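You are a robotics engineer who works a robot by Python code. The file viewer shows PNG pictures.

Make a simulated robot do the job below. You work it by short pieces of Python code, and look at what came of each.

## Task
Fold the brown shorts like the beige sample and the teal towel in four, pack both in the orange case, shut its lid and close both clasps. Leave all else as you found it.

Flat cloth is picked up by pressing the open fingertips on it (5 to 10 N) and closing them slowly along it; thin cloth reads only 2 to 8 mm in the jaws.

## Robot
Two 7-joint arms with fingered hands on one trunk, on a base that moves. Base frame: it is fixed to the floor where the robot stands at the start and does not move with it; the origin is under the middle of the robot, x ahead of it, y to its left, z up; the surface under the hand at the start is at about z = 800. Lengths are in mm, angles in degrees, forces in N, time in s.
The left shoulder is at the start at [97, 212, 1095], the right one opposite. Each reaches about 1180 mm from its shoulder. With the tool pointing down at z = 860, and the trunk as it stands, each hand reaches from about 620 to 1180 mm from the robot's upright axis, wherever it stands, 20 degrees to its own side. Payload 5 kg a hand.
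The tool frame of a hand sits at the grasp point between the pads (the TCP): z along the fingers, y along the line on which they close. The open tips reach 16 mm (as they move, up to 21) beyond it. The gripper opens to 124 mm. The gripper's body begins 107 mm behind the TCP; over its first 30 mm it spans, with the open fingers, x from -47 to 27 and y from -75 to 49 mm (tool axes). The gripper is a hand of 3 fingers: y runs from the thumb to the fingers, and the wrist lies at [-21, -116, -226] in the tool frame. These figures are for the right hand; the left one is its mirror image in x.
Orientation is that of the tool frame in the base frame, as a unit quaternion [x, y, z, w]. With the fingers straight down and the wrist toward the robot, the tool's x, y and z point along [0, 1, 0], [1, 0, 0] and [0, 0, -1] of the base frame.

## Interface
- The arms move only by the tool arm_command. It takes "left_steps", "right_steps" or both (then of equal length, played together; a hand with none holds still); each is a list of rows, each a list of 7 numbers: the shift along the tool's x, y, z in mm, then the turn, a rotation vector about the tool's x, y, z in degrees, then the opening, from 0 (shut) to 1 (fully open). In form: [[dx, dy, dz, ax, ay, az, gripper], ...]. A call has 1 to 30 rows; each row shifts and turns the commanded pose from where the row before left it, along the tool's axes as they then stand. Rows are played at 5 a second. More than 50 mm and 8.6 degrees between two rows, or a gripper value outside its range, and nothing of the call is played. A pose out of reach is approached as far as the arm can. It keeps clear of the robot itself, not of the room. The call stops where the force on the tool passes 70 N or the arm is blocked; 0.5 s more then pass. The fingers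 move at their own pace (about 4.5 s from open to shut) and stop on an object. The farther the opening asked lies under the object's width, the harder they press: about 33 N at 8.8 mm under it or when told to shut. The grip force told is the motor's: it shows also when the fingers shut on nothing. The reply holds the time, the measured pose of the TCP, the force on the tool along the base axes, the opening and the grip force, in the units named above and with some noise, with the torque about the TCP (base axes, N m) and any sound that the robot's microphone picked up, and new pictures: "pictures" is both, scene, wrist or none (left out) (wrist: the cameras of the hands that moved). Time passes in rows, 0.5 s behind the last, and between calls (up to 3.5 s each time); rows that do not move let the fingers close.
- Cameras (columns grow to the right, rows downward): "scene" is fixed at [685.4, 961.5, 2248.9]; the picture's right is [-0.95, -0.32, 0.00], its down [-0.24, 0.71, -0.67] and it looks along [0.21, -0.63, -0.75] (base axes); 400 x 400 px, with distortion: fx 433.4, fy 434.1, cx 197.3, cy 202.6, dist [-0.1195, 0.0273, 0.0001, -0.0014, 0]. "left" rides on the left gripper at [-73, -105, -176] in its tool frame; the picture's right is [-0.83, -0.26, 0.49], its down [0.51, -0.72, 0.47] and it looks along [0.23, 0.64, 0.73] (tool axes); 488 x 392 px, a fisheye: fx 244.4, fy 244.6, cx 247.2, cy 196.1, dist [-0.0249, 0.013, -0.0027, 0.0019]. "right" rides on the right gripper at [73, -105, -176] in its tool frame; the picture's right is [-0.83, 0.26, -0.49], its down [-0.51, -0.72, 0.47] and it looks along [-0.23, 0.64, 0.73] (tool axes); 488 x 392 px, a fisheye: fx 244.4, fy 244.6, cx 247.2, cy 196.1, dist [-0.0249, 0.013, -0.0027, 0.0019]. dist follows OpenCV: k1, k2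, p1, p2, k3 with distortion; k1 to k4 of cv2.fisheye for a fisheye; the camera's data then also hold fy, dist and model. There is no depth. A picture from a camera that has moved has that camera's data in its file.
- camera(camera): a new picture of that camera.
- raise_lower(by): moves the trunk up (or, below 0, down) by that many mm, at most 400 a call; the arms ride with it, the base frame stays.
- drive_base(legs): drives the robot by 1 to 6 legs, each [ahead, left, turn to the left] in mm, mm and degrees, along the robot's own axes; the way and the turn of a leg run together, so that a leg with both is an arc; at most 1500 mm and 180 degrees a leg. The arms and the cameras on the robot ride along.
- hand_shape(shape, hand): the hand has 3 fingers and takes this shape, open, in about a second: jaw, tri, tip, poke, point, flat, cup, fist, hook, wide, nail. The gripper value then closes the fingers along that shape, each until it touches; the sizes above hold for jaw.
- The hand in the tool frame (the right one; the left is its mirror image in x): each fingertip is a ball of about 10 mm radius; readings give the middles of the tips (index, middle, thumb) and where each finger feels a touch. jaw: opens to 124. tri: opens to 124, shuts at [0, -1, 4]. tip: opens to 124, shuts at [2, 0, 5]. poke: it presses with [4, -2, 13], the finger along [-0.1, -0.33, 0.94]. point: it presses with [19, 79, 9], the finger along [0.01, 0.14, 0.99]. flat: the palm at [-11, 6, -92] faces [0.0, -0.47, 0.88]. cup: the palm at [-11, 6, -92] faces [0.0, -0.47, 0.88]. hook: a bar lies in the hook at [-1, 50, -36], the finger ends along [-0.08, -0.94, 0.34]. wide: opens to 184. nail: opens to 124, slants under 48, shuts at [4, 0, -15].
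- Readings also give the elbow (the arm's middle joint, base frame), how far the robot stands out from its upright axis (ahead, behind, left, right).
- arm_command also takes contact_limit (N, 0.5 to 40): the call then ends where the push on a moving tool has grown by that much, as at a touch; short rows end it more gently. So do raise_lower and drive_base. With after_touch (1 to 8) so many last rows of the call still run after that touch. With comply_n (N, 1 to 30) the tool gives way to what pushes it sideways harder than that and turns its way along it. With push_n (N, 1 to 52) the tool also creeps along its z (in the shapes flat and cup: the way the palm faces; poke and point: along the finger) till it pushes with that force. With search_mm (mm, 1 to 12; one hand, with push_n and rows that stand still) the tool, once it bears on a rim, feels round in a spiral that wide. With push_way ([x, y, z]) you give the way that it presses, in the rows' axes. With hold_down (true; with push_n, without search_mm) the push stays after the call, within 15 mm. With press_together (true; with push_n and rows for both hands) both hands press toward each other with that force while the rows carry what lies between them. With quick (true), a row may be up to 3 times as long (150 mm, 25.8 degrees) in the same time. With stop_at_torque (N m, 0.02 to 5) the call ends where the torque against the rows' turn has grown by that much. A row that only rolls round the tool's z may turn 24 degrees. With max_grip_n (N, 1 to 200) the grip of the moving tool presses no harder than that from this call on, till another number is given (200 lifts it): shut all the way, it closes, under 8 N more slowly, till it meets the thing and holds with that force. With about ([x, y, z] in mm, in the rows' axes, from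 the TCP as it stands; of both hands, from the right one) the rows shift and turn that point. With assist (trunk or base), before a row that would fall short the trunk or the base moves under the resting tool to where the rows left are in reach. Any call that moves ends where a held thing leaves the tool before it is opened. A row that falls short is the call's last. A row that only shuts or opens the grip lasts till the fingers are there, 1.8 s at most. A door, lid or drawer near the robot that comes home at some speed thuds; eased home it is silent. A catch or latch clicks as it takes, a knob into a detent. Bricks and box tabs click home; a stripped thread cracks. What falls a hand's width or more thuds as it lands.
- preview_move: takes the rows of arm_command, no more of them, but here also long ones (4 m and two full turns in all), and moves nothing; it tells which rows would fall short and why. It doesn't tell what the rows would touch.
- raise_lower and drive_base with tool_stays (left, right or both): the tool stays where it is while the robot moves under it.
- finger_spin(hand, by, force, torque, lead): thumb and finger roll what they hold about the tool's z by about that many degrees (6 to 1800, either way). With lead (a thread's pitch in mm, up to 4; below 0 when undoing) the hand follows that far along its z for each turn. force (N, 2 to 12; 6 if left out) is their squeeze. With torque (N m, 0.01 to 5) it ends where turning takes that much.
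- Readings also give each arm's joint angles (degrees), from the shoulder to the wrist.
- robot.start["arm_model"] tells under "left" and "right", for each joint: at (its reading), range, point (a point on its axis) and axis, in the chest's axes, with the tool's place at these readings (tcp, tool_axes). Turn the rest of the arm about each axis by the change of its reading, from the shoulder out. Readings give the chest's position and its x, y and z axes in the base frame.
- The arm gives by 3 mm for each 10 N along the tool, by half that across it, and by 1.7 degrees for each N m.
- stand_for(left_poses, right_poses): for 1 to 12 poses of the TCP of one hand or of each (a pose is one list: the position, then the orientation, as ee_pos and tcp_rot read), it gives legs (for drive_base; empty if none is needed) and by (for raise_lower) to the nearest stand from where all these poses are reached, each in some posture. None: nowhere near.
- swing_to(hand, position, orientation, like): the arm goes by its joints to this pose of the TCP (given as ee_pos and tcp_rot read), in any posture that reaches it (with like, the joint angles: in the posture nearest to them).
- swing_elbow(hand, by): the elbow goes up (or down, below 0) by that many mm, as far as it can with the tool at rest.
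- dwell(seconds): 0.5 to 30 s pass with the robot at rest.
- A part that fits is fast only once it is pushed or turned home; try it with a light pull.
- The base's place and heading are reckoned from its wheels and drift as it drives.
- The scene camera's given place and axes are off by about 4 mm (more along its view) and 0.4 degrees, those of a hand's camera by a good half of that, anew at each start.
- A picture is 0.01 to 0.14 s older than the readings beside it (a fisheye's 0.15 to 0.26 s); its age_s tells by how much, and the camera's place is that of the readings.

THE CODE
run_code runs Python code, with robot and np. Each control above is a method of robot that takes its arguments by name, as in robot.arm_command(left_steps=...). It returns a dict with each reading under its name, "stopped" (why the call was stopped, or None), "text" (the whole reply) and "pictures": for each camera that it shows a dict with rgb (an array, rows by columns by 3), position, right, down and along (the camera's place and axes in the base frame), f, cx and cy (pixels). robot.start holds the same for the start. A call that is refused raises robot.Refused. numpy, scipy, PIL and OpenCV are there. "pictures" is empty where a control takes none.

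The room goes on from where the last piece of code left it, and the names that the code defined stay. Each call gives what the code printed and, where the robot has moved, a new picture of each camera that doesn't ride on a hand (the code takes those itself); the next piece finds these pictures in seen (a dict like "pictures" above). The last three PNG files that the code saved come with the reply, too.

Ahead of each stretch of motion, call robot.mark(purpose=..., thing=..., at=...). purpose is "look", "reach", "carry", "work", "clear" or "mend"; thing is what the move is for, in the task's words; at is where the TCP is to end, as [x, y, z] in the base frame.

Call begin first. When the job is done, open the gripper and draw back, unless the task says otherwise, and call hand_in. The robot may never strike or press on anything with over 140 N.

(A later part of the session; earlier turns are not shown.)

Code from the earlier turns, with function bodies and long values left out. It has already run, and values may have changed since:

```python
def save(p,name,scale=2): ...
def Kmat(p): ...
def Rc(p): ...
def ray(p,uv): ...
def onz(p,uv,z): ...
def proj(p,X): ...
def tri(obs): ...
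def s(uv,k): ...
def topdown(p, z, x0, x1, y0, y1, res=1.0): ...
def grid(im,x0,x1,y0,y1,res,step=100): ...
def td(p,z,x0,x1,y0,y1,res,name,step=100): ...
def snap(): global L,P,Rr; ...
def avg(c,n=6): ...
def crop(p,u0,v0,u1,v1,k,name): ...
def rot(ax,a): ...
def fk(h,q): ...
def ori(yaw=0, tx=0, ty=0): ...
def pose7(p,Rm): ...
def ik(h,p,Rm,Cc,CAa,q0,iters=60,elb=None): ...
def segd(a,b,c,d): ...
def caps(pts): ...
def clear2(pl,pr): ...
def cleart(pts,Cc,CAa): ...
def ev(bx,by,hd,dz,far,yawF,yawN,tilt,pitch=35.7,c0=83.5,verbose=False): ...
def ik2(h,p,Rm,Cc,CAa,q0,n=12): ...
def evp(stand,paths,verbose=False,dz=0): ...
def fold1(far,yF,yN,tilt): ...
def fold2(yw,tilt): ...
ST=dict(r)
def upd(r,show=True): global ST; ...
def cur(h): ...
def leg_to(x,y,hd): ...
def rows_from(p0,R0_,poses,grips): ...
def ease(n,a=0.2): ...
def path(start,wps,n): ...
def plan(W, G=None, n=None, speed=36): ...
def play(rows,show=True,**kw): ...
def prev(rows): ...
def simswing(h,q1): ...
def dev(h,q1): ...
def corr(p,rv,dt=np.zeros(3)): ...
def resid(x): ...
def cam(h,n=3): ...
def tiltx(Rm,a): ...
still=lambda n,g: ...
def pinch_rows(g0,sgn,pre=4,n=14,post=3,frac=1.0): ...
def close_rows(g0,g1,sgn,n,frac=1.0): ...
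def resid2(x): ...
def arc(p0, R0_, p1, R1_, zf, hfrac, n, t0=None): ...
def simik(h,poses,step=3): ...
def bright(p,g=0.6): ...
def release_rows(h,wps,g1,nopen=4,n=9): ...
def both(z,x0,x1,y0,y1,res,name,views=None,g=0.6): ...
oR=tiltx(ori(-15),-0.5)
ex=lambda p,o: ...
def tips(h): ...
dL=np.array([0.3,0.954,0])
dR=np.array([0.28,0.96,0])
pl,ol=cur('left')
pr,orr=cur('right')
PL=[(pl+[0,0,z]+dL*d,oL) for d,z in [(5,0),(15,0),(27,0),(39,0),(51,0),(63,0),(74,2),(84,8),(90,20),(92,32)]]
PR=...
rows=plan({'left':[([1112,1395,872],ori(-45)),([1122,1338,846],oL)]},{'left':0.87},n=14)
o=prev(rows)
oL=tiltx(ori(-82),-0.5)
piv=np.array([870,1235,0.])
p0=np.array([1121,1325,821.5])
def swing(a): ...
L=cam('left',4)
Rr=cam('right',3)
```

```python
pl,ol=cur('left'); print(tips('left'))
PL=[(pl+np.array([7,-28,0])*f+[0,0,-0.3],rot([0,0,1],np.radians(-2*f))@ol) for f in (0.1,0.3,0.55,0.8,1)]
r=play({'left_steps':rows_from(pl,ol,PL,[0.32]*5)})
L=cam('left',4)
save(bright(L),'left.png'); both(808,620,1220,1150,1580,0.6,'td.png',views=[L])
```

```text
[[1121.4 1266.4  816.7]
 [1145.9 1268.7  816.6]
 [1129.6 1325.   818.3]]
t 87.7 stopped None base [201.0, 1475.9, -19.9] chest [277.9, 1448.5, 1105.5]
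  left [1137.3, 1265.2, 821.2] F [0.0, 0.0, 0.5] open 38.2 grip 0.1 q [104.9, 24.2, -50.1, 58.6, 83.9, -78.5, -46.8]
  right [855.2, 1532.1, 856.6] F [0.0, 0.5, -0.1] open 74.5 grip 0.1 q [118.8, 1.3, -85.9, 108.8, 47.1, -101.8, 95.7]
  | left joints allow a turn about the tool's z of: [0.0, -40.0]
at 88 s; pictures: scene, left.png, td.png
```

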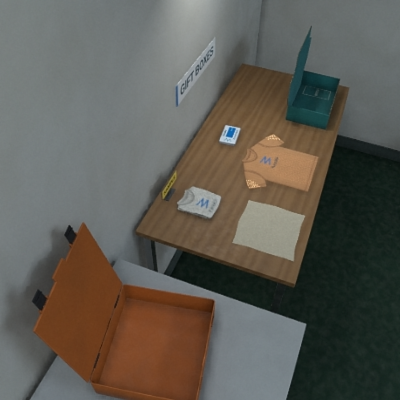

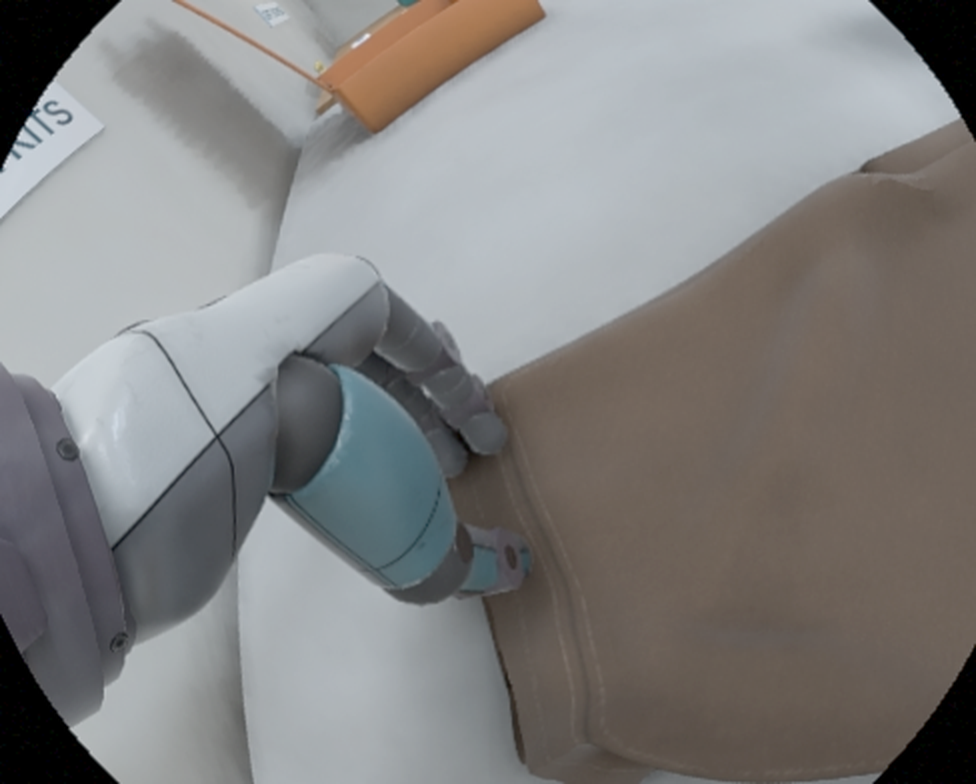

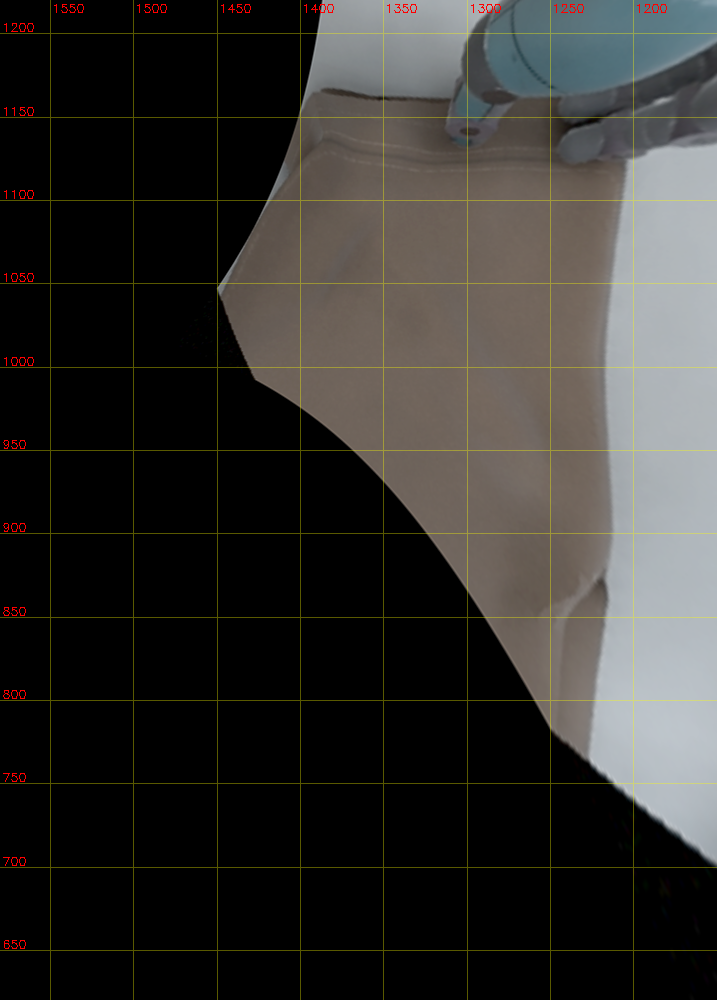

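```python
print(ST['left_elbow'])
robot.mark(purpose="clear",thing="brown shorts",at=[720,1120,1010])
pl,ol=cur('left')
oL=tiltx(ori(-82),-1.5)
rows=plan({'left':[(pl+[0,2,18],ol),([1137,1298,848],oL)],'right':[([800,1420,950],ori(5)),([720,1120,1010],ori(40))]},{'left':0.6,'right':0.6},n=16); o=prev(rows)
if 'every row is in reach' in o['text']:
    r=play(rows,max_grip_n=200); print(ST['left_elbow'])
    L=cam('left',4);Rr=cam('right',4)
    save(bright(L),'left.png'); save(bright(Rr),'right.png');both(806,580,1220,1150,1580,0.6,'td.png')
```

```text
[825.1, 1656.9, 955.9]
16 rows; every row is in reach
left fingertips at the last pose, as now bent (base frame): [[1132.0, 1269.0, 843.0], [1156.0, 1272.0, 843.0], [1133.0, 1329.0, 843.0]]
right fingertips at the last pose, as now bent (base frame): [[749.0, 1158.0, 1005.0], [765.0, 1139.0, 1005.0], [681.0, 1091.0, 1006.0]]
t 91.5 stopped None base [201.0, 1476.0, -19.9] chest [277.8, 1448.7, 1106.2]
  left [1137.0, 1298.1, 847.7] F [0.4, -0.1, -0.3] open 73.4 grip 0.2 q [103.4, 29.5, -48.4, 66.9, 81.6, -76.5, -36.0]
  right [718.7, 1121.1, 1010.0] F [-0.3, 0.5, 0.0] open 74.5 grip 0.1 q [115.5, 61.7, -58.3, 124.5, 96.9, -74.0, 3.4]
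  | left joints allow a turn about the tool's z of: [60.0, -190.0]
  | right joints allow a turn about the tool's z of: [160.0, -180.0]
[820.0, 1702.2, 953.1]
at 91 s; pictures: scene, left.png, right.png, td.png
```

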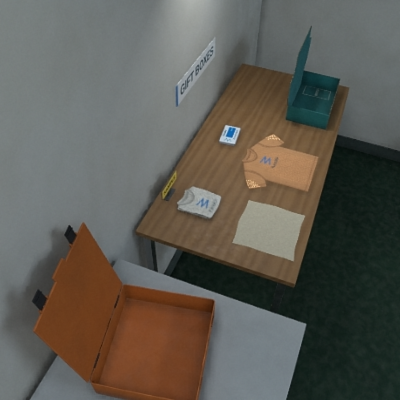

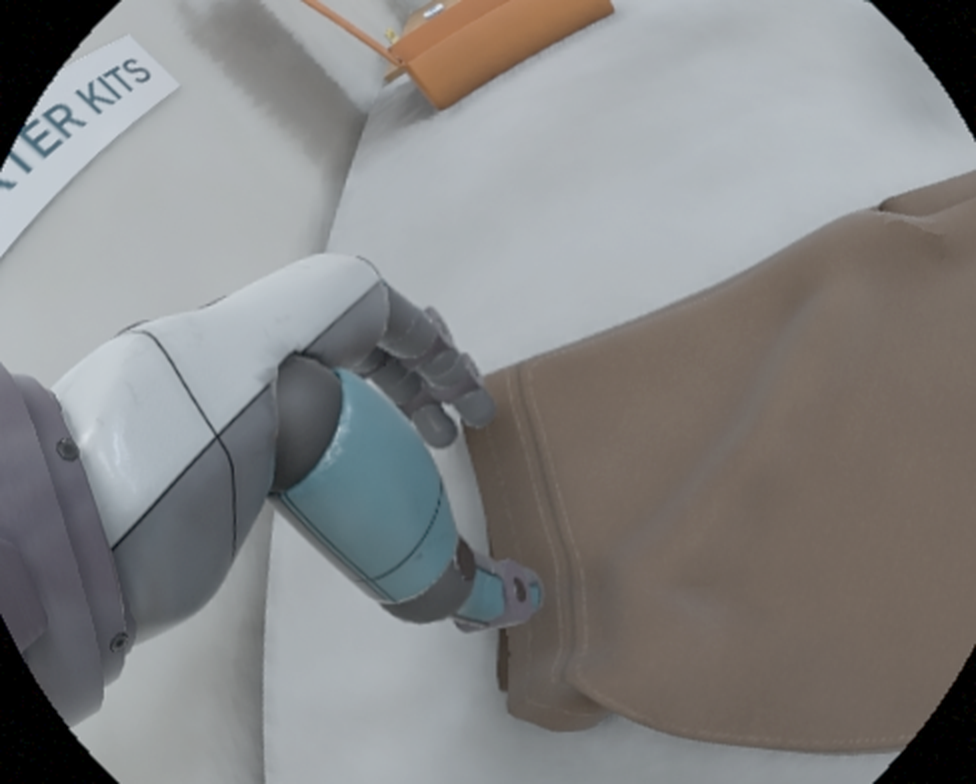

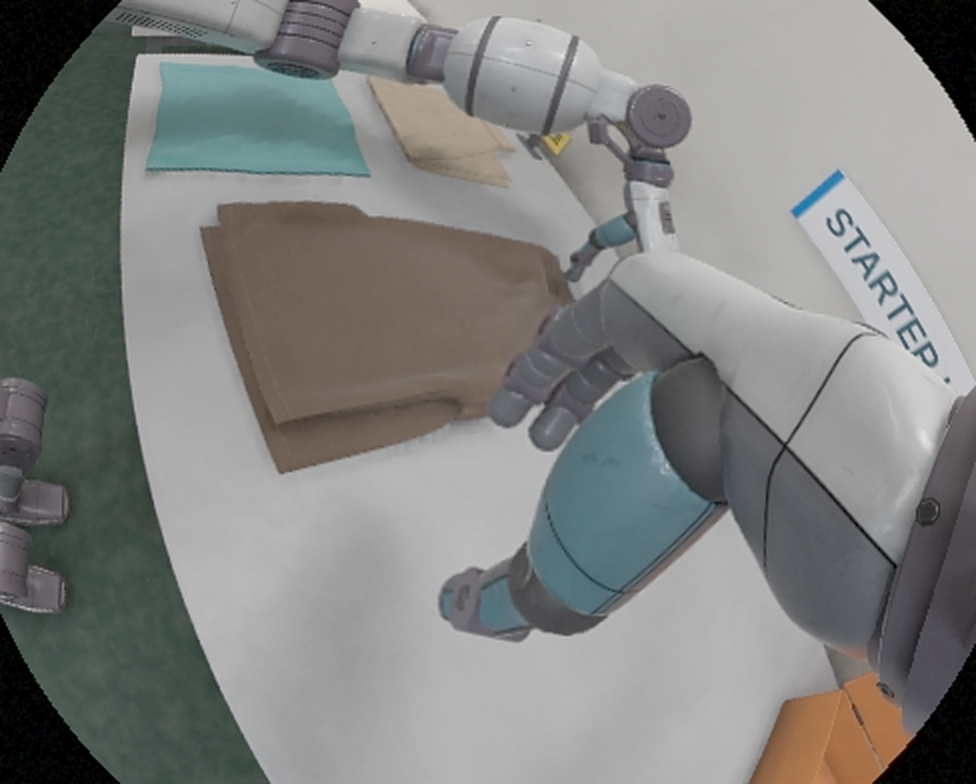

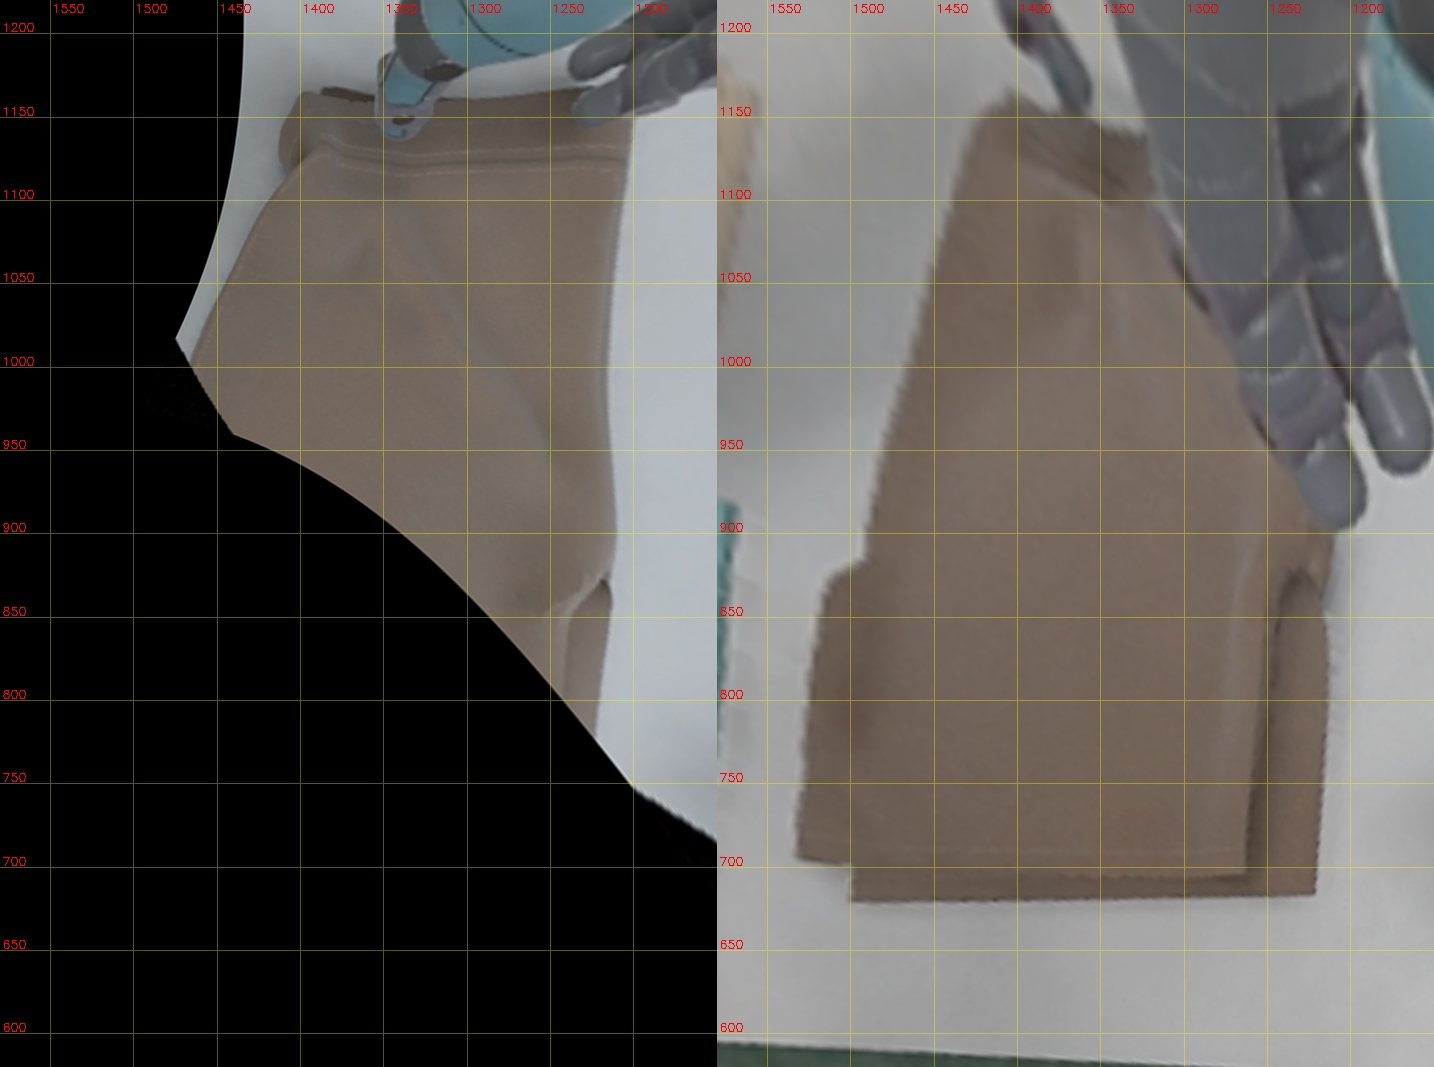

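```python
robot.mark(purpose="mend",thing="brown shorts",at=[750,1290,819])
oR=tiltx(ori(5),-0.5)
rows=plan({'right':[([750,1290,880],ori(12)),([760,1318,832],oR),([760,1318,819.3],oR)]},{'right':0.72},n=16); o=prev(rows)
if 'every row is in reach' in o['text']:
    r=play(rows); print(tips('right'))
    pr,orr=cur('right'); p0=np.array([760,1318,819.3])
    PR=[(p0+np.array([-9,-27,0])*f,rot([0,0,1],np.radians(1.5*f))@oR) for f in (0.1,0.3,0.55,0.8,1)]
    r=play({'right_steps':rows_from(p0,oR,PR,[0.72]*5)})
    L=cam('left',3);Rr=cam('right',4)
    save(bright(Rr),'right.png');both(806,580,1220,1150,1580,0.6,'td.png')
```

```text
16 rows; every row is in reach
right fingertips at the last pose, as now bent (base frame): [[805.0, 1330.0, 813.0], [807.0, 1305.0, 813.0], [711.0, 1313.0, 814.0]]
t 94.9 stopped None base [201.0, 1475.9, -19.9] chest [277.8, 1448.6, 1106.0]
  left [1137.0, 1297.9, 847.8] F [0.7, -0.3, 0.0] open 73.4 grip 0.2 q [103.4, 29.5, -48.4, 66.9, 81.6, -76.5, -36.0]
  right [758.9, 1317.2, 818.6] F [-0.4, 0.5, 2.4] open 90.0 grip 0.0 q [107.0, 36.0, -78.5, 133.7, 44.5, -86.7, 67.6]
  | right joints allow a turn about the tool's z of: [90.0, -240.0]
[[ 811.3 1330.7  813.8]
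 [ 813.7 1308.3  813.4]
 [ 703.8 1312.5  814.3]]
t 96.4 stopped None base [201.0, 1476.0, -19.9] chest [278.1, 1449.0, 1105.0]
  left [1137.0, 1298.4, 847.5] F [0.5, -0.2, 0.3] open 73.4 grip 0.1 q [103.5, 29.5, -48.4, 67.0, 81.6, -76.6, -36.0]
  right [750.3, 1289.8, 818.4] F [0.7, 1.3, 1.1] open 87.1 grip 0.0 q [107.1, 40.6, -78.2, 135.2, 45.6, -83.5, 64.8]
  | right joints allow a turn about the tool's z of: [100.0, -240.0]
at 96 s; pictures: scene, right.png, td.png
```

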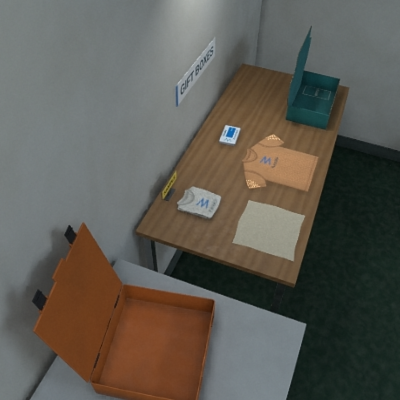

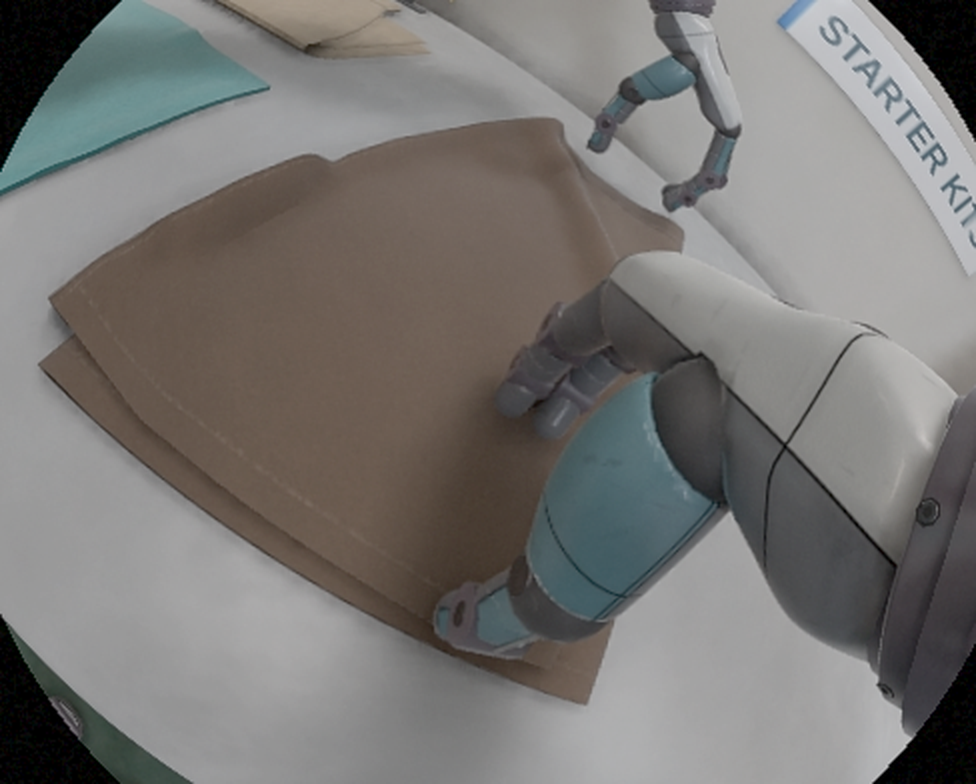

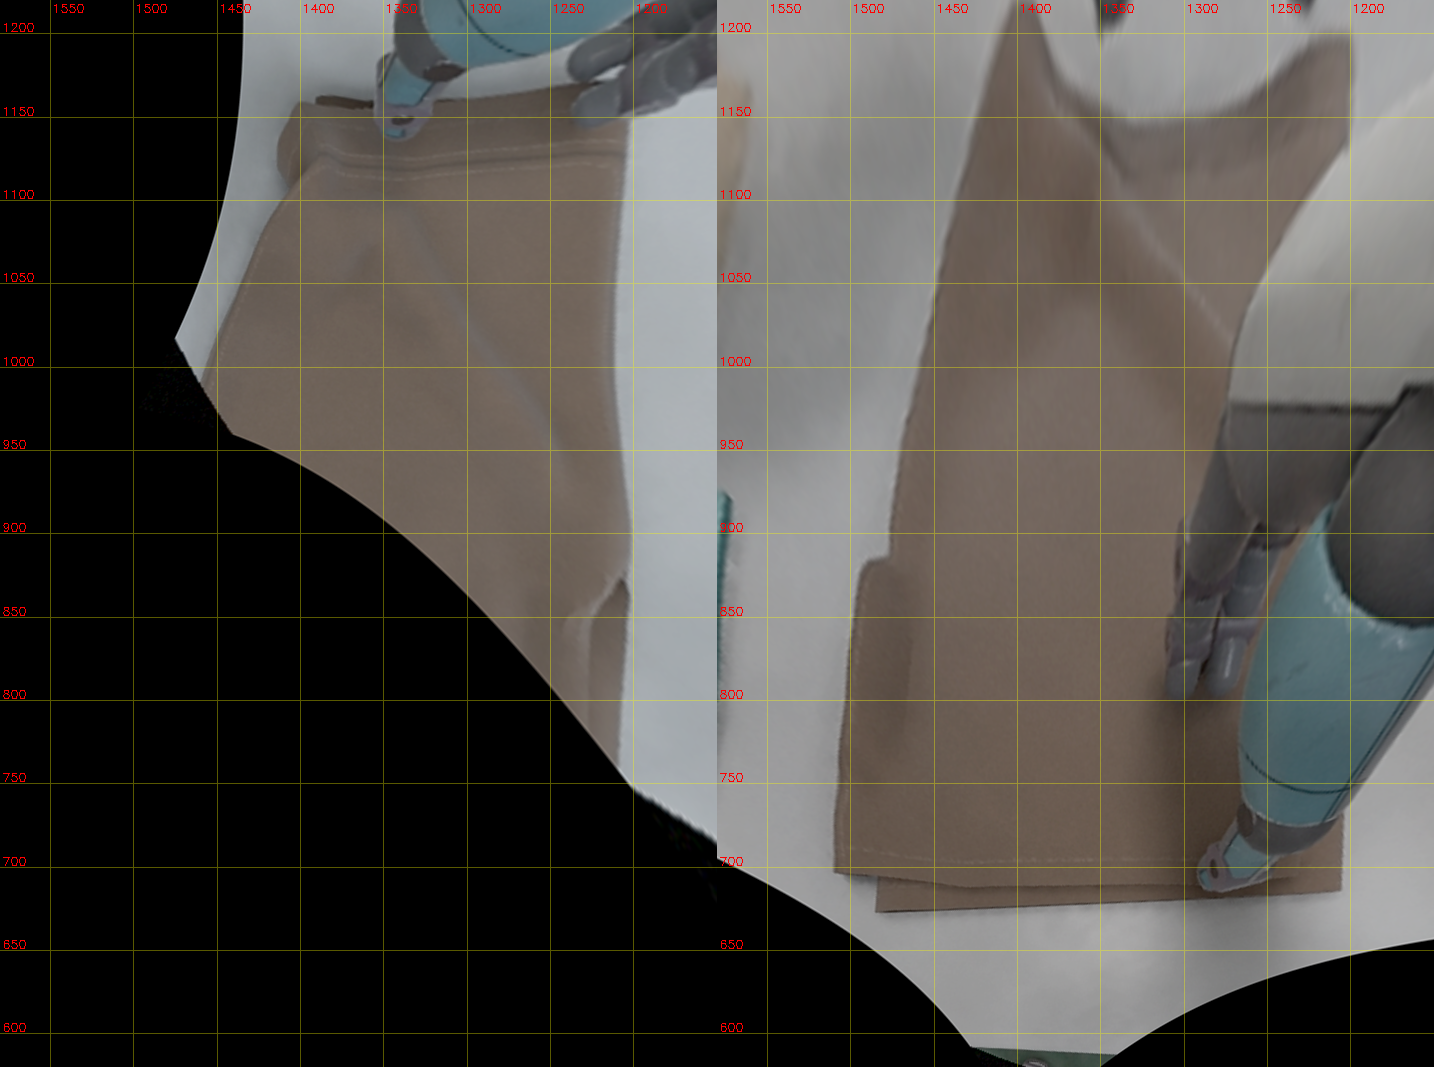

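```python
def f2(yaw,tl): return tiltx(ori(yaw,0,-tl),-1.5)
print(f2(-82,60)[:,2])
for yaw,back in [(-82,300),(-75,300)]:
    seq=[([1134,1298,820],f2(yaw,0)),([1120,1298,890],f2(yaw,12)),([1085,1298,950],f2(yaw,28)),([1040,1298,990],f2(yaw,42)),
     ([690+back,1300,945],f2(yaw,55)),([655+back,1302,890],f2(yaw,68)),([640+back,1303,850],f2(yaw,75))]
    seq=[(np.array(p,float),o) for p,o in seq]
    prev({'left_steps':rows_from(*cur('left'),seq,[0.6]*len(seq))}); simik('left',seq,1)
```

```text
[ 0.9 -0.  -0.5]
7 rows; every row is in reach
left fingertips at the last pose, as now bent (base frame): [[944.0, 1256.0, 847.0], [949.0, 1260.0, 869.0], [944.0, 1351.0, 842.0]]
left 0 [1134. 1298.  820.] [101.4  29.7 -48.6  67.5  81.1 -74.7 -36.3] 0 elb [ 815.2 1706.2  937.9] wr [1138.2 1421.5 1042.5]
left 1 [1120. 1298.  890.] [102.8  34.4 -49.2  81.2  74.5 -71.7 -30.7] 0 elb [ 814.  1742.5  954.4] wr [1077.7 1421.6 1108.5]
left 2 [1085. 1298.  950.] [103.   39.4 -50.2  97.9  62.6 -67.8 -23.7] 0 elb [ 806.  1782.8  964. ] wr [ 984.3 1421.5 1148.4]
left 3 [1040. 1298.  990.] [102.5  42.9 -51.5 111.8  49.4 -66.7 -17.3] 0 elb [ 797.5 1809.7  967.3] wr [ 894.2 1421.6 1158.2]
left 4 [ 990. 1300.  945.] [ 94.2  45.8 -54.7 124.1  27.9 -63.4 -10.8] 0 elb [ 770.2 1838.   924.7] wr [ 810.2 1423.5 1076.1]
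left 5 [ 955. 1302.  890.] [ 83.3  46.4 -58.3 129.8   2.1 -59.5  -7.1] 0 elb [ 732.9 1854.8  869. ] wr [ 750.3 1425.5  977.3]
left 6 [ 940. 1303.  850.] [ 76.   46.  -60.2 129.6 -14.  -55.9  -4.8] 0 elb [ 704.  1862.   833.3] wr [ 726.2 1426.5  911.8]
7 rows; every row is in reach
left fingertips at the last pose, as now bent (base frame): [[945.0, 1257.0, 853.0], [951.0, 1263.0, 874.0], [942.0, 1349.0, 836.0]]
left 0 [1134. 1298.  820.] [100.7  31.1 -49.2  71.1  77.2 -72.  -27.5] 0 elb [ 812.1 1717.6  934.2] wr [1123.2 1421.1 1042.5]
left 1 [1120. 1298.  890.] [102.2  35.4 -49.8  84.1  70.1 -69.4 -21.8] 0 elb [ 811.  1751.6  951.6] wr [1062.9 1421.2 1105.4]
left 2 [1085. 1298.  950.] [102.3  40.3 -50.8 100.1  57.4 -66.1 -14.7] 0 elb [ 802.9 1789.5  961.2] wr [ 971.1 1421.4 1141.6]
left 3 [1040. 1298.  990.] [101.6  43.4 -52.  113.5  43.5 -65.7  -8.4] 0 elb [ 794.5 1813.9  962.8] wr [ 883.  1421.2 1148.1]
left 4 [ 990. 1300.  945.] [ 92.8  45.8 -55.1 125.1  21.2 -63.   -2.2] 0 elb [ 766.2 1839.9  917.5] wr [ 801.6 1423.1 1063.7]
left 5 [ 955. 1302.  890.] [ 81.6  46.2 -58.6 129.9  -5.  -59.    1.5] 0 elb [ 726.9 1855.6  860.3] wr [ 744.7 1425.1  963.3]
left 6 [ 940. 1303.  850.] [ 74.3  45.7 -60.3 129.2 -21.4 -55.2   4.3] 0 elb [ 697.  1862.5  824.9] wr [ 722.3 1426.1  897.2]
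at 96 s; pictures: scene
```

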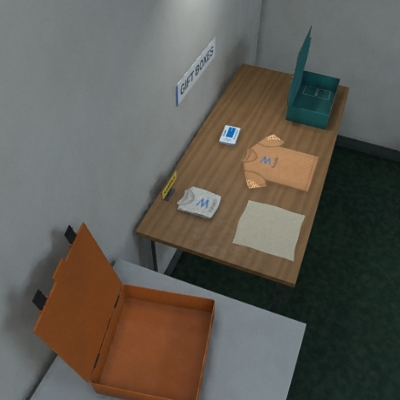

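```python
robot.mark(purpose="reach",thing="brown shorts",at=[1134,1298,818])
pr,orr=cur('right')
oL=tiltx(ori(-82),-1.5)
n=14
PR=path(cur('right'),[(pr+[0,-5,35],orr),([735,1170,935],ori(22)),([740,1030,980],ori(35))],n)[0]
PL=path(cur('left'),[([1134,1298,824],oL)],n)[0]
r=play({'left_steps':rows_from(*cur('left'),PL,[0.66]*n),'right_steps':rows_from(pr,orr,PR,[0.72]*n)},show=False)
robot.mark(purpose="work",thing="brown shorts",at=[1134,1298,817])
r=play({'left_steps':still(8,0.66)+close_rows(0.66,0.3,0,11)},push_n=9); print(ST['left_fingertips'],ST['left_wrist_torque'])
L=cam('left',3);Rr=cam('right',3)
save(bright(L),'left.png');save(bright(Rr),'right.png')
```

```text
t 106.5 stopped None base [201.0, 1476.0, -19.9] chest [277.1, 1448.9, 1105.5]
  left [1133.9, 1297.0, 817.0] F [0.4, -1.8, 10.4] open 39.2 grip 0.1 q [100.9, 29.5, -48.2, 67.4, 80.7, -74.4, -36.6]
  right [739.8, 1031.3, 981.1] F [0.0, 0.5, -0.1] open 91.4 grip 0.1 q [113.8, 66.8, -60.9, 117.3, 97.7, -71.3, -5.4]
  | left_mean force: [0.46, -0.61, 7.98]
  | right_mean force: [-0.13, 0.68, -0.05]
  | left joints allow a turn about the tool's z of: [60.0, -200.0]
[[-7.8, 29.4, 5.2], [15.5, 28.1, 3.7], [-0.2, -29.6, 2.6]] [0.24, 0.11, -0.03]
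at 107 s; pictures: scene, left.png, right.png
```

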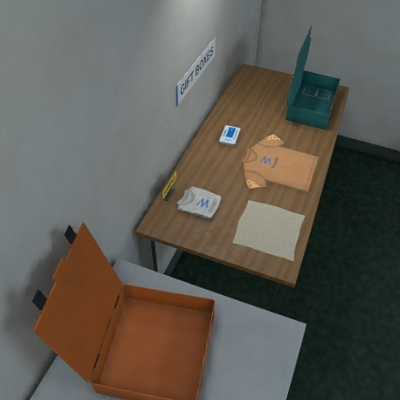

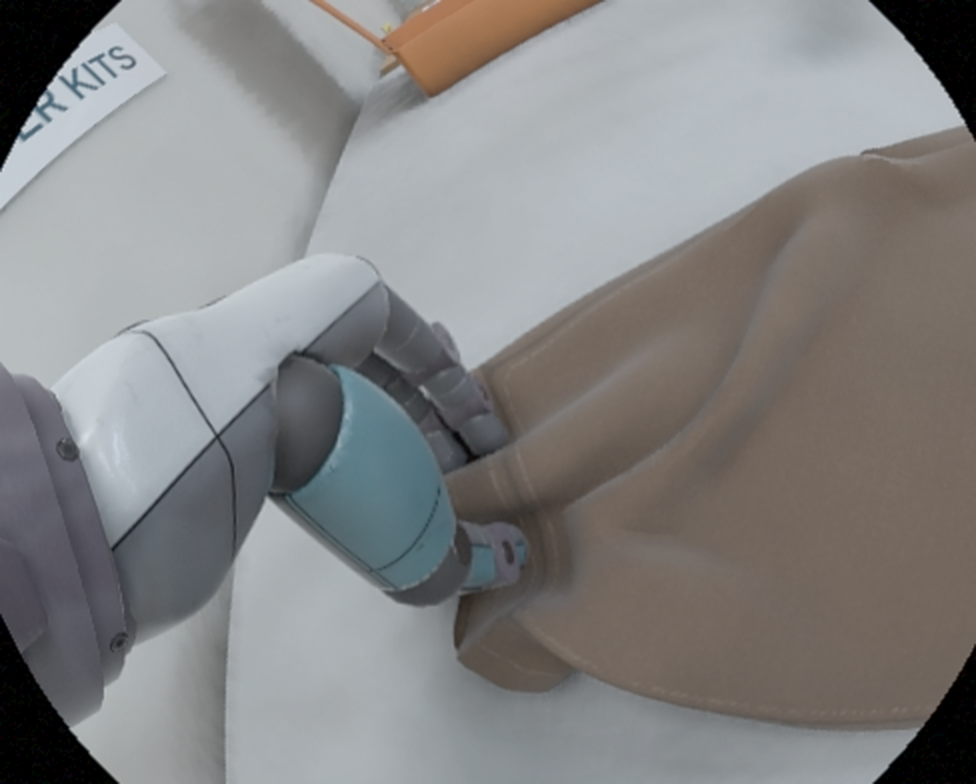

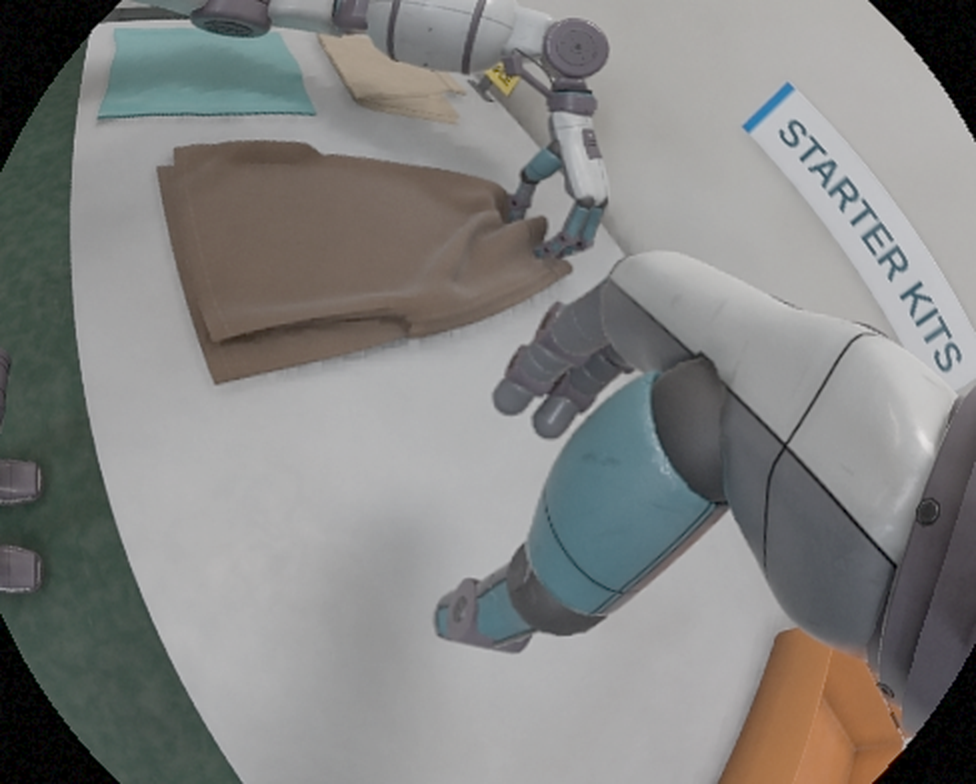

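```python
r=play({'left_steps':close_rows(0.3,0.0,0,9)+still(3,0)},push_n=8,max_grip_n=24); print(ST['left_fingertips'])
pl,ol=cur('left')
r=play(plan({'left':[([1132,1298,845],f2(-82,2)),([1120,1298,890],f2(-82,12))]},n=8)); print(ST['left_fingertips'])
L=cam('left',3);Rr=cam('right',3)
save(bright(L),'left.png');save(bright(Rr),'right.png');crop(bright(Rr),190,50,330,190,6,'a.png')
```

```text
t 109.9 stopped None base [201.0, 1476.0, -19.9] chest [277.1, 1449.0, 1105.5]
  left [1134.1, 1296.9, 815.9] F [-1.2, 0.4, 8.1] open 14.0 grip 23.9 q [100.8, 29.5, -48.1, 67.4, 80.8, -74.4, -36.7]
  right [739.8, 1031.4, 981.1] F [0.0, 0.6, -0.5] open 91.4 grip 0.0 q [113.8, 66.8, -60.9, 117.3, 97.7, -71.3, -5.4]
  | left_mean force: [-0.14, -0.09, 7.84]
  | right_mean force: [0.06, 0.62, -0.05]
  | left joints allow a turn about the tool's z of: [60.0, -200.0]
[[-8.2, 16.1, 3.8], [15.2, 13.7, 2.6], [-1.2, -10.5, 1.2]]
t 111.9 stopped None base [201.0, 1475.9, -19.9] chest [278.1, 1448.8, 1105.5]
  left [1119.8, 1298.2, 885.7] F [-0.7, 0.0, -1.0] open 12.6 grip 23.7 q [101.6, 33.8, -47.7, 81.4, 73.2, -72.2, -31.0]
  right [740.7, 1031.0, 980.6] F [0.1, 0.5, -0.3] open 91.4 grip 0.2 q [113.8, 66.8, -60.9, 117.2, 97.7, -71.3, -5.4]
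  | left joints allow a turn about the tool's z of: [140.0, -120.0]
[[-8.2, 16.1, 3.8], [14.9, 12.9, 3.1], [-1.2, -10.5, 1.2]]
at 112 s; pictures: scene, left.png, right.png, a.png
```

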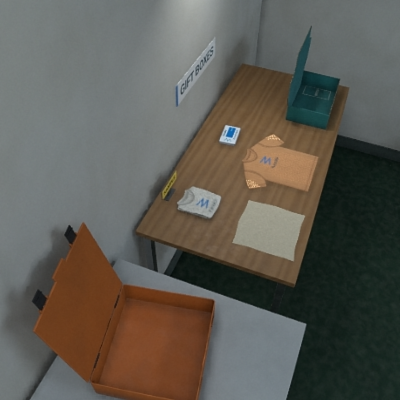

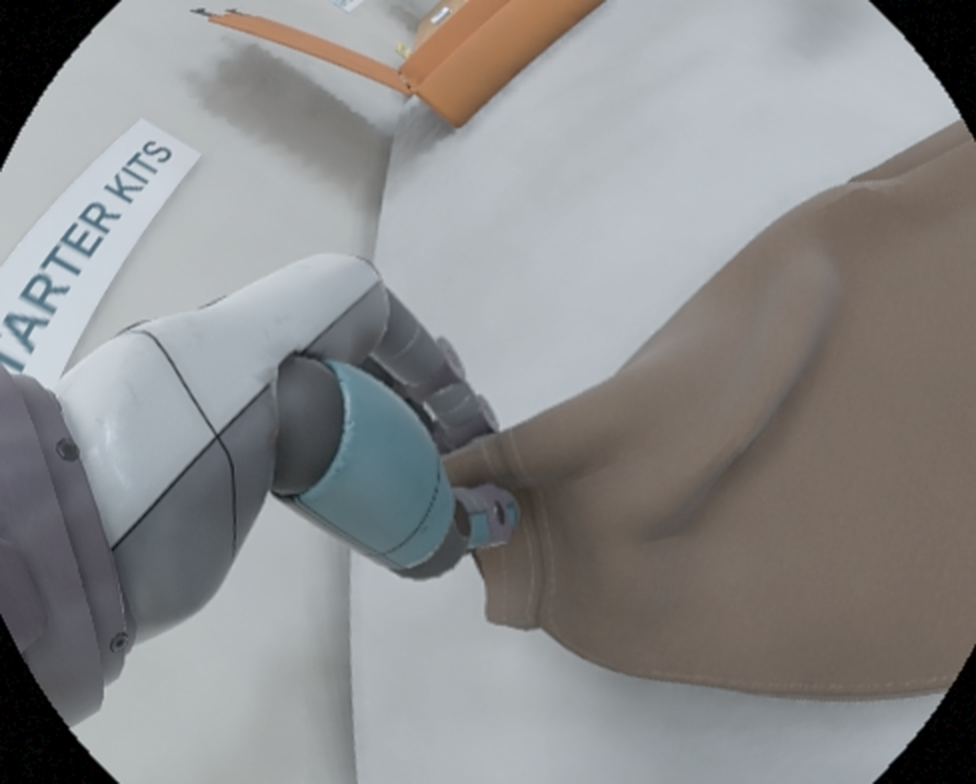

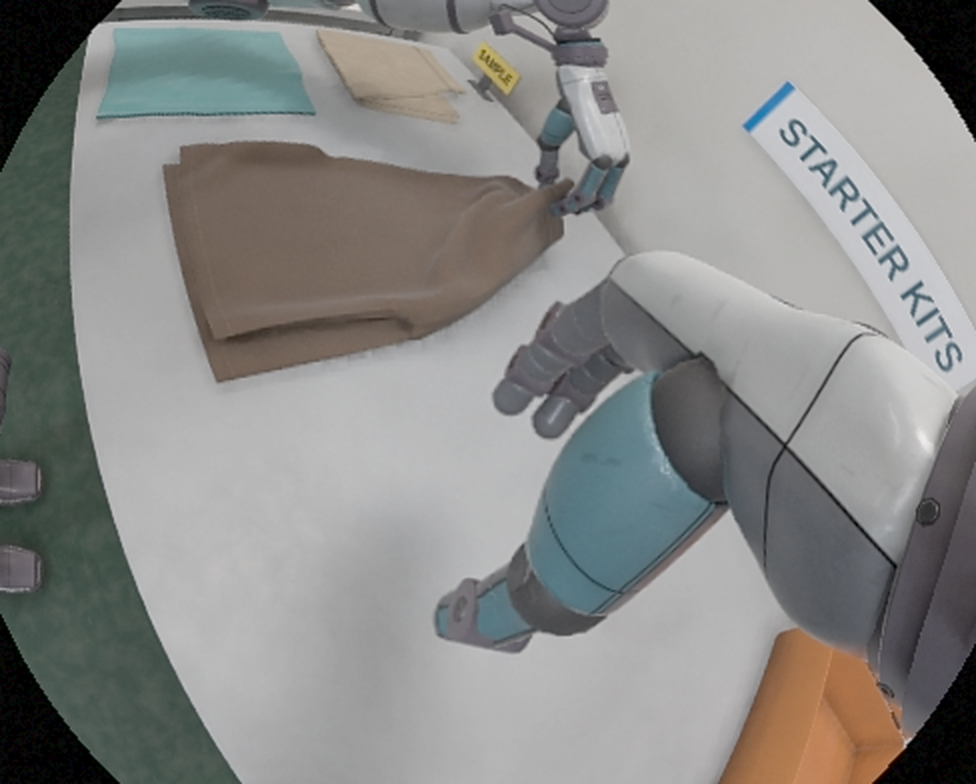

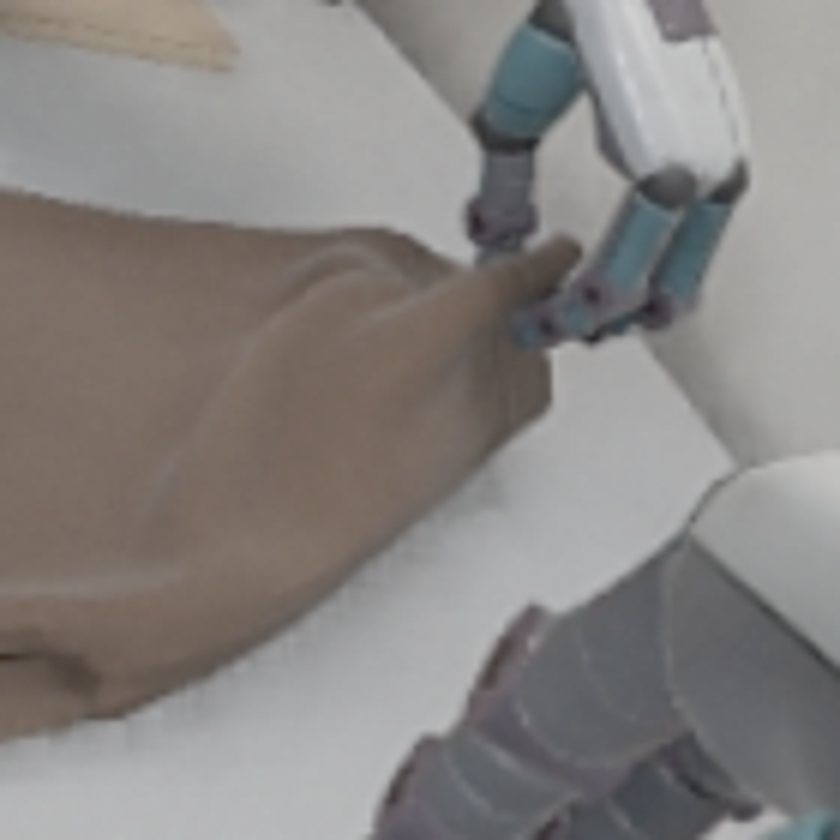

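```python
robot.mark(purpose="work",thing="brown shorts",at=[645,1303,850])
r=play(plan({'left':[([1080,1298,945],f2(-82,30)),([1030,1298,985],f2(-82,46))]},n=9)); print(ST['left_elbow'])
Rr=cam('right',2);save(bright(Rr),'a.png')
hd=np.radians(ST['robot x, y, heading'][2]); d=rot([0,0,1],-hd)@np.array([-280,0,0.])
r=upd(robot.drive_base(legs=[[float(d[0]),float(d[1]),0]]))
L=cam('left',3);Rr=cam('right',3)
save(bright(L),'left.png');save(bright(Rr),'right.png')
```

```text
t 114.5 stopped None base [201.0, 1476.0, -19.9] chest [278.2, 1448.7, 1105.7]
  left [1029.4, 1297.3, 985.0] F [-0.4, 0.2, -0.9] open 11.2 grip 23.9 q [99.0, 42.5, -49.7, 115.1, 43.6, -67.1, -17.3]
  right [740.8, 1030.7, 980.4] F [0.4, 0.7, -0.2] open 91.4 grip 0.1 q [113.7, 66.8, -60.9, 117.2, 97.7, -71.2, -5.5]
  | left joints allow a turn about the tool's z of: [200.0, -180.0]
[791.1, 1809.9, 948.2]
t 117.4 stopped None base [-77.0, 1481.0, -19.6] chest [-4.6, 1449.2, 1105.5]
  left [747.7, 1300.5, 984.4] F [0.2, 0.0, -1.1] open 11.2 grip 24.5 q [99.1, 42.5, -49.7, 115.0, 43.7, -67.1, -17.4]
  right [459.8, 1033.2, 980.2] F [0.4, 0.3, -0.1] open 91.4 grip 0.0 q [113.7, 66.8, -60.9, 117.2, 97.7, -71.2, -5.5]
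at 118 s; pictures: scene, a.png, left.png, right.png
```

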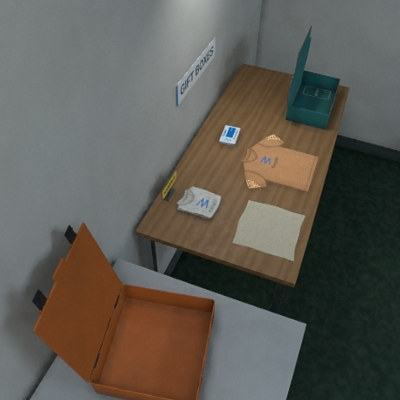

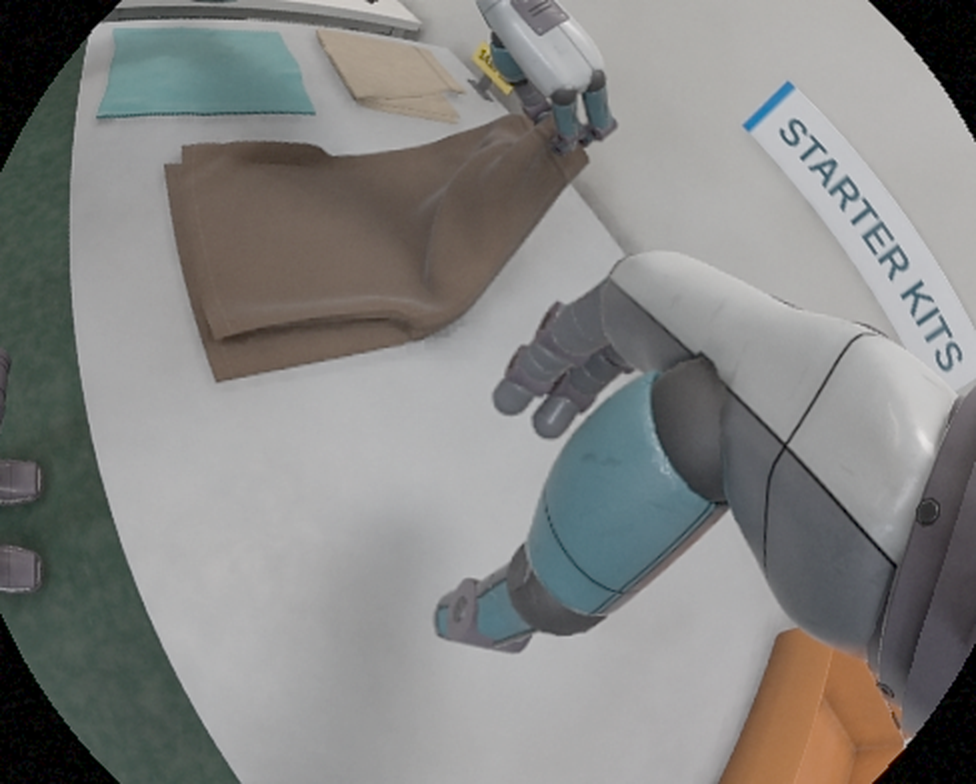

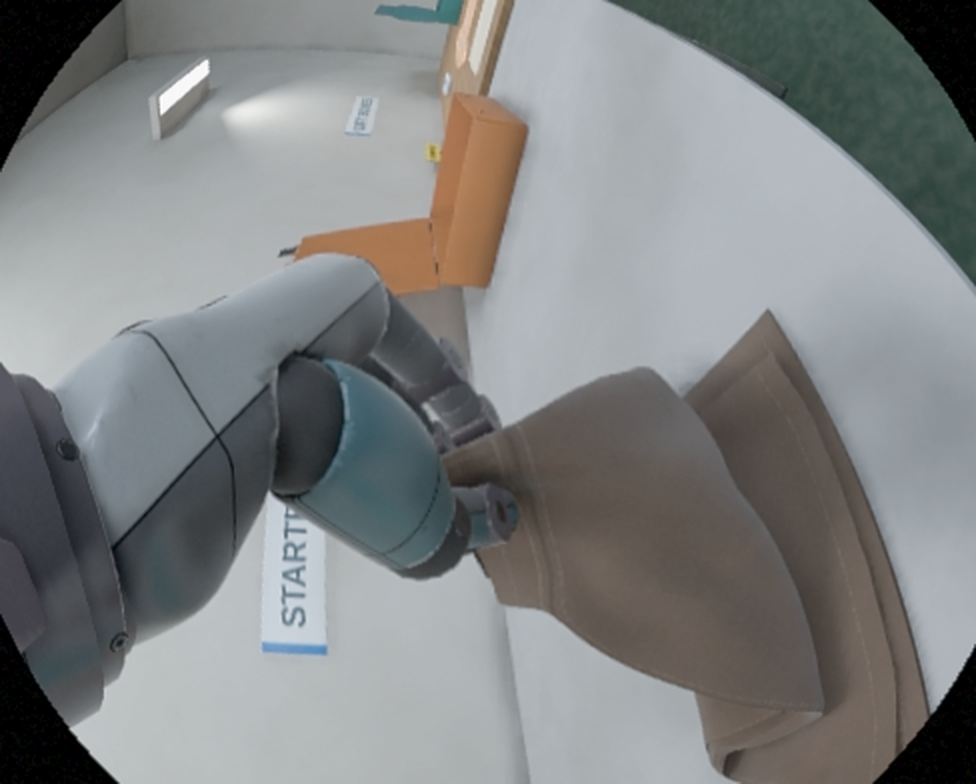

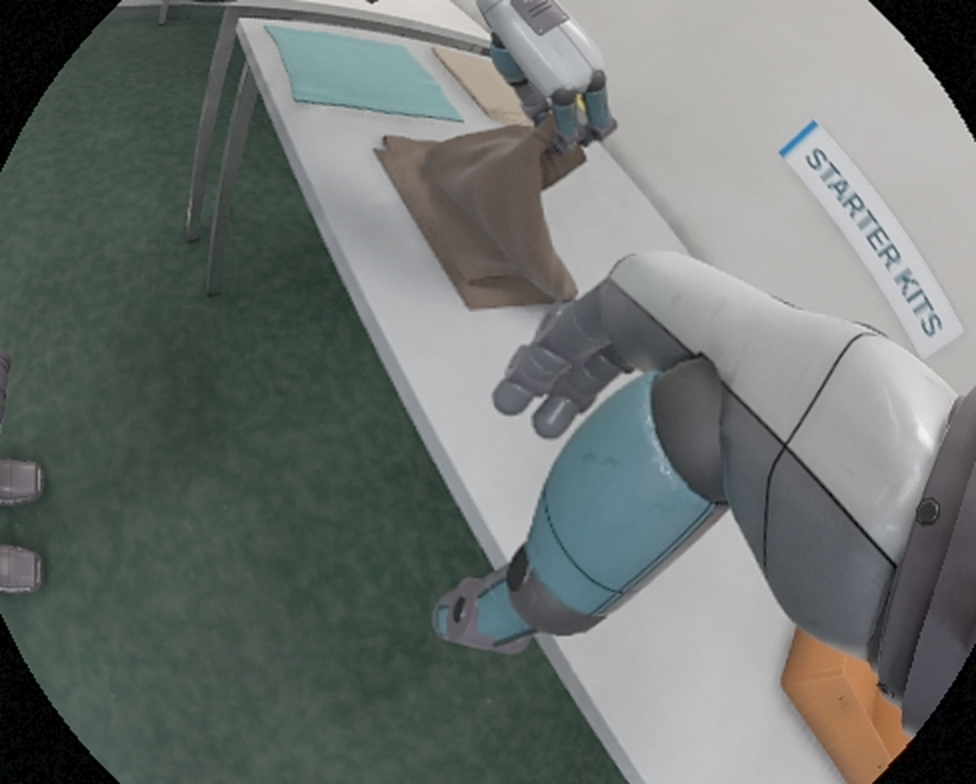

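```python
print('hem inner',onz(Rr,s((469,308),2),803),onz(L,s((769,309),2),803),'hem outer',onz(Rr,s((373,150),2),803),'fold',onz(Rr,s((577,292),2),808))
print('table edge',onz(Rr,[s((330,230),2),s((440,440),2)],800),onz(L,[s((750,80),2),s((900,215),2)],800))
print('towel',onz(Rr,[s((293,101),2),s((463,121),2)],803))
seq=[([735,1301,995],f2(-82,62)),([715,1302,985],f2(-82,80)),([690,1303,955],f2(-82,98)),([668,1304,915],f2(-82,112)),([655,1304,885],f2(-82,122)),([650,1304,870],f2(-82,130))]
seq=[(np.array(p,float),o) for p,o in seq]
prev({'left_steps':rows_from(*cur('left'),seq,[0]*len(seq))}); simik('left',seq,1)
```

```text
hem inner [[ 678.9 1216.9  803. ]] [[ 687.6 1221.2  803. ]] hem outer [[ 692.8 1488.2  803. ]] fold [[ 857.2 1200.2  808. ]]
table edge [[ 574.5 1353.6  800. ]
 [ 565.  1101.7  800. ]] [[ 572.6 1091.6  800. ]
 [ 584.3 1256.7  800. ]]
towel [[ 618.4 1616.6  803. ]
 [ 913.2 1576.4  803. ]]
6 rows; every row is in reach
left fingertips at the last pose, as now bent (base frame): [[658.0, 1288.0, 868.0], [640.0, 1295.0, 886.0], [654.0, 1315.0, 869.0]]
left 0 [ 735. 1301.  995.] [ 95.1  44.3 -51.6 122.3  25.8 -62.4 -16.2] 0 elb [ 492.5 1828.7  928.1] wr [ 540.5 1424.6 1103.4]
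left 1 [ 715. 1302.  985.] [ 86.7  45.  -53.8 127.5   0.1 -56.2 -14.7] 0 elb [ 464.4 1843.3  883.9] wr [ 496.7 1425.5 1027.8]
left 2 [ 690. 1303.  955.] [ 74.4  44.  -54.2 127.4 -31.1 -47.  -10.7] 0 elb [ 417.  1853.5  822. ] wr [ 469.1 1426.5  928.4]
left 3 [ 668. 1304.  915.] [ 62.9  41.2 -51.8 122.7 -62.5 -38.4  -0.1] 0 elb [ 362.7 1854.2  766.7] wr [ 460.  1427.5  835.9]
left 4 [ 655. 1304.  885.] [ 58.2  39.3 -51.7 116.8 -89.  -36.9  14.9] 0 elb [ 335.9 1850.7  743.5] wr [ 464.  1427.4  770.9]
left 5 [ 650. 1304.  870.] [  59.    39.3  -54.7  111.5 -105.2  -41.1   24.9] 0 elb [ 339.  1848.4  744.4] wr [ 476.7 1427.5  730.5]
at 118 s; pictures: scene
```

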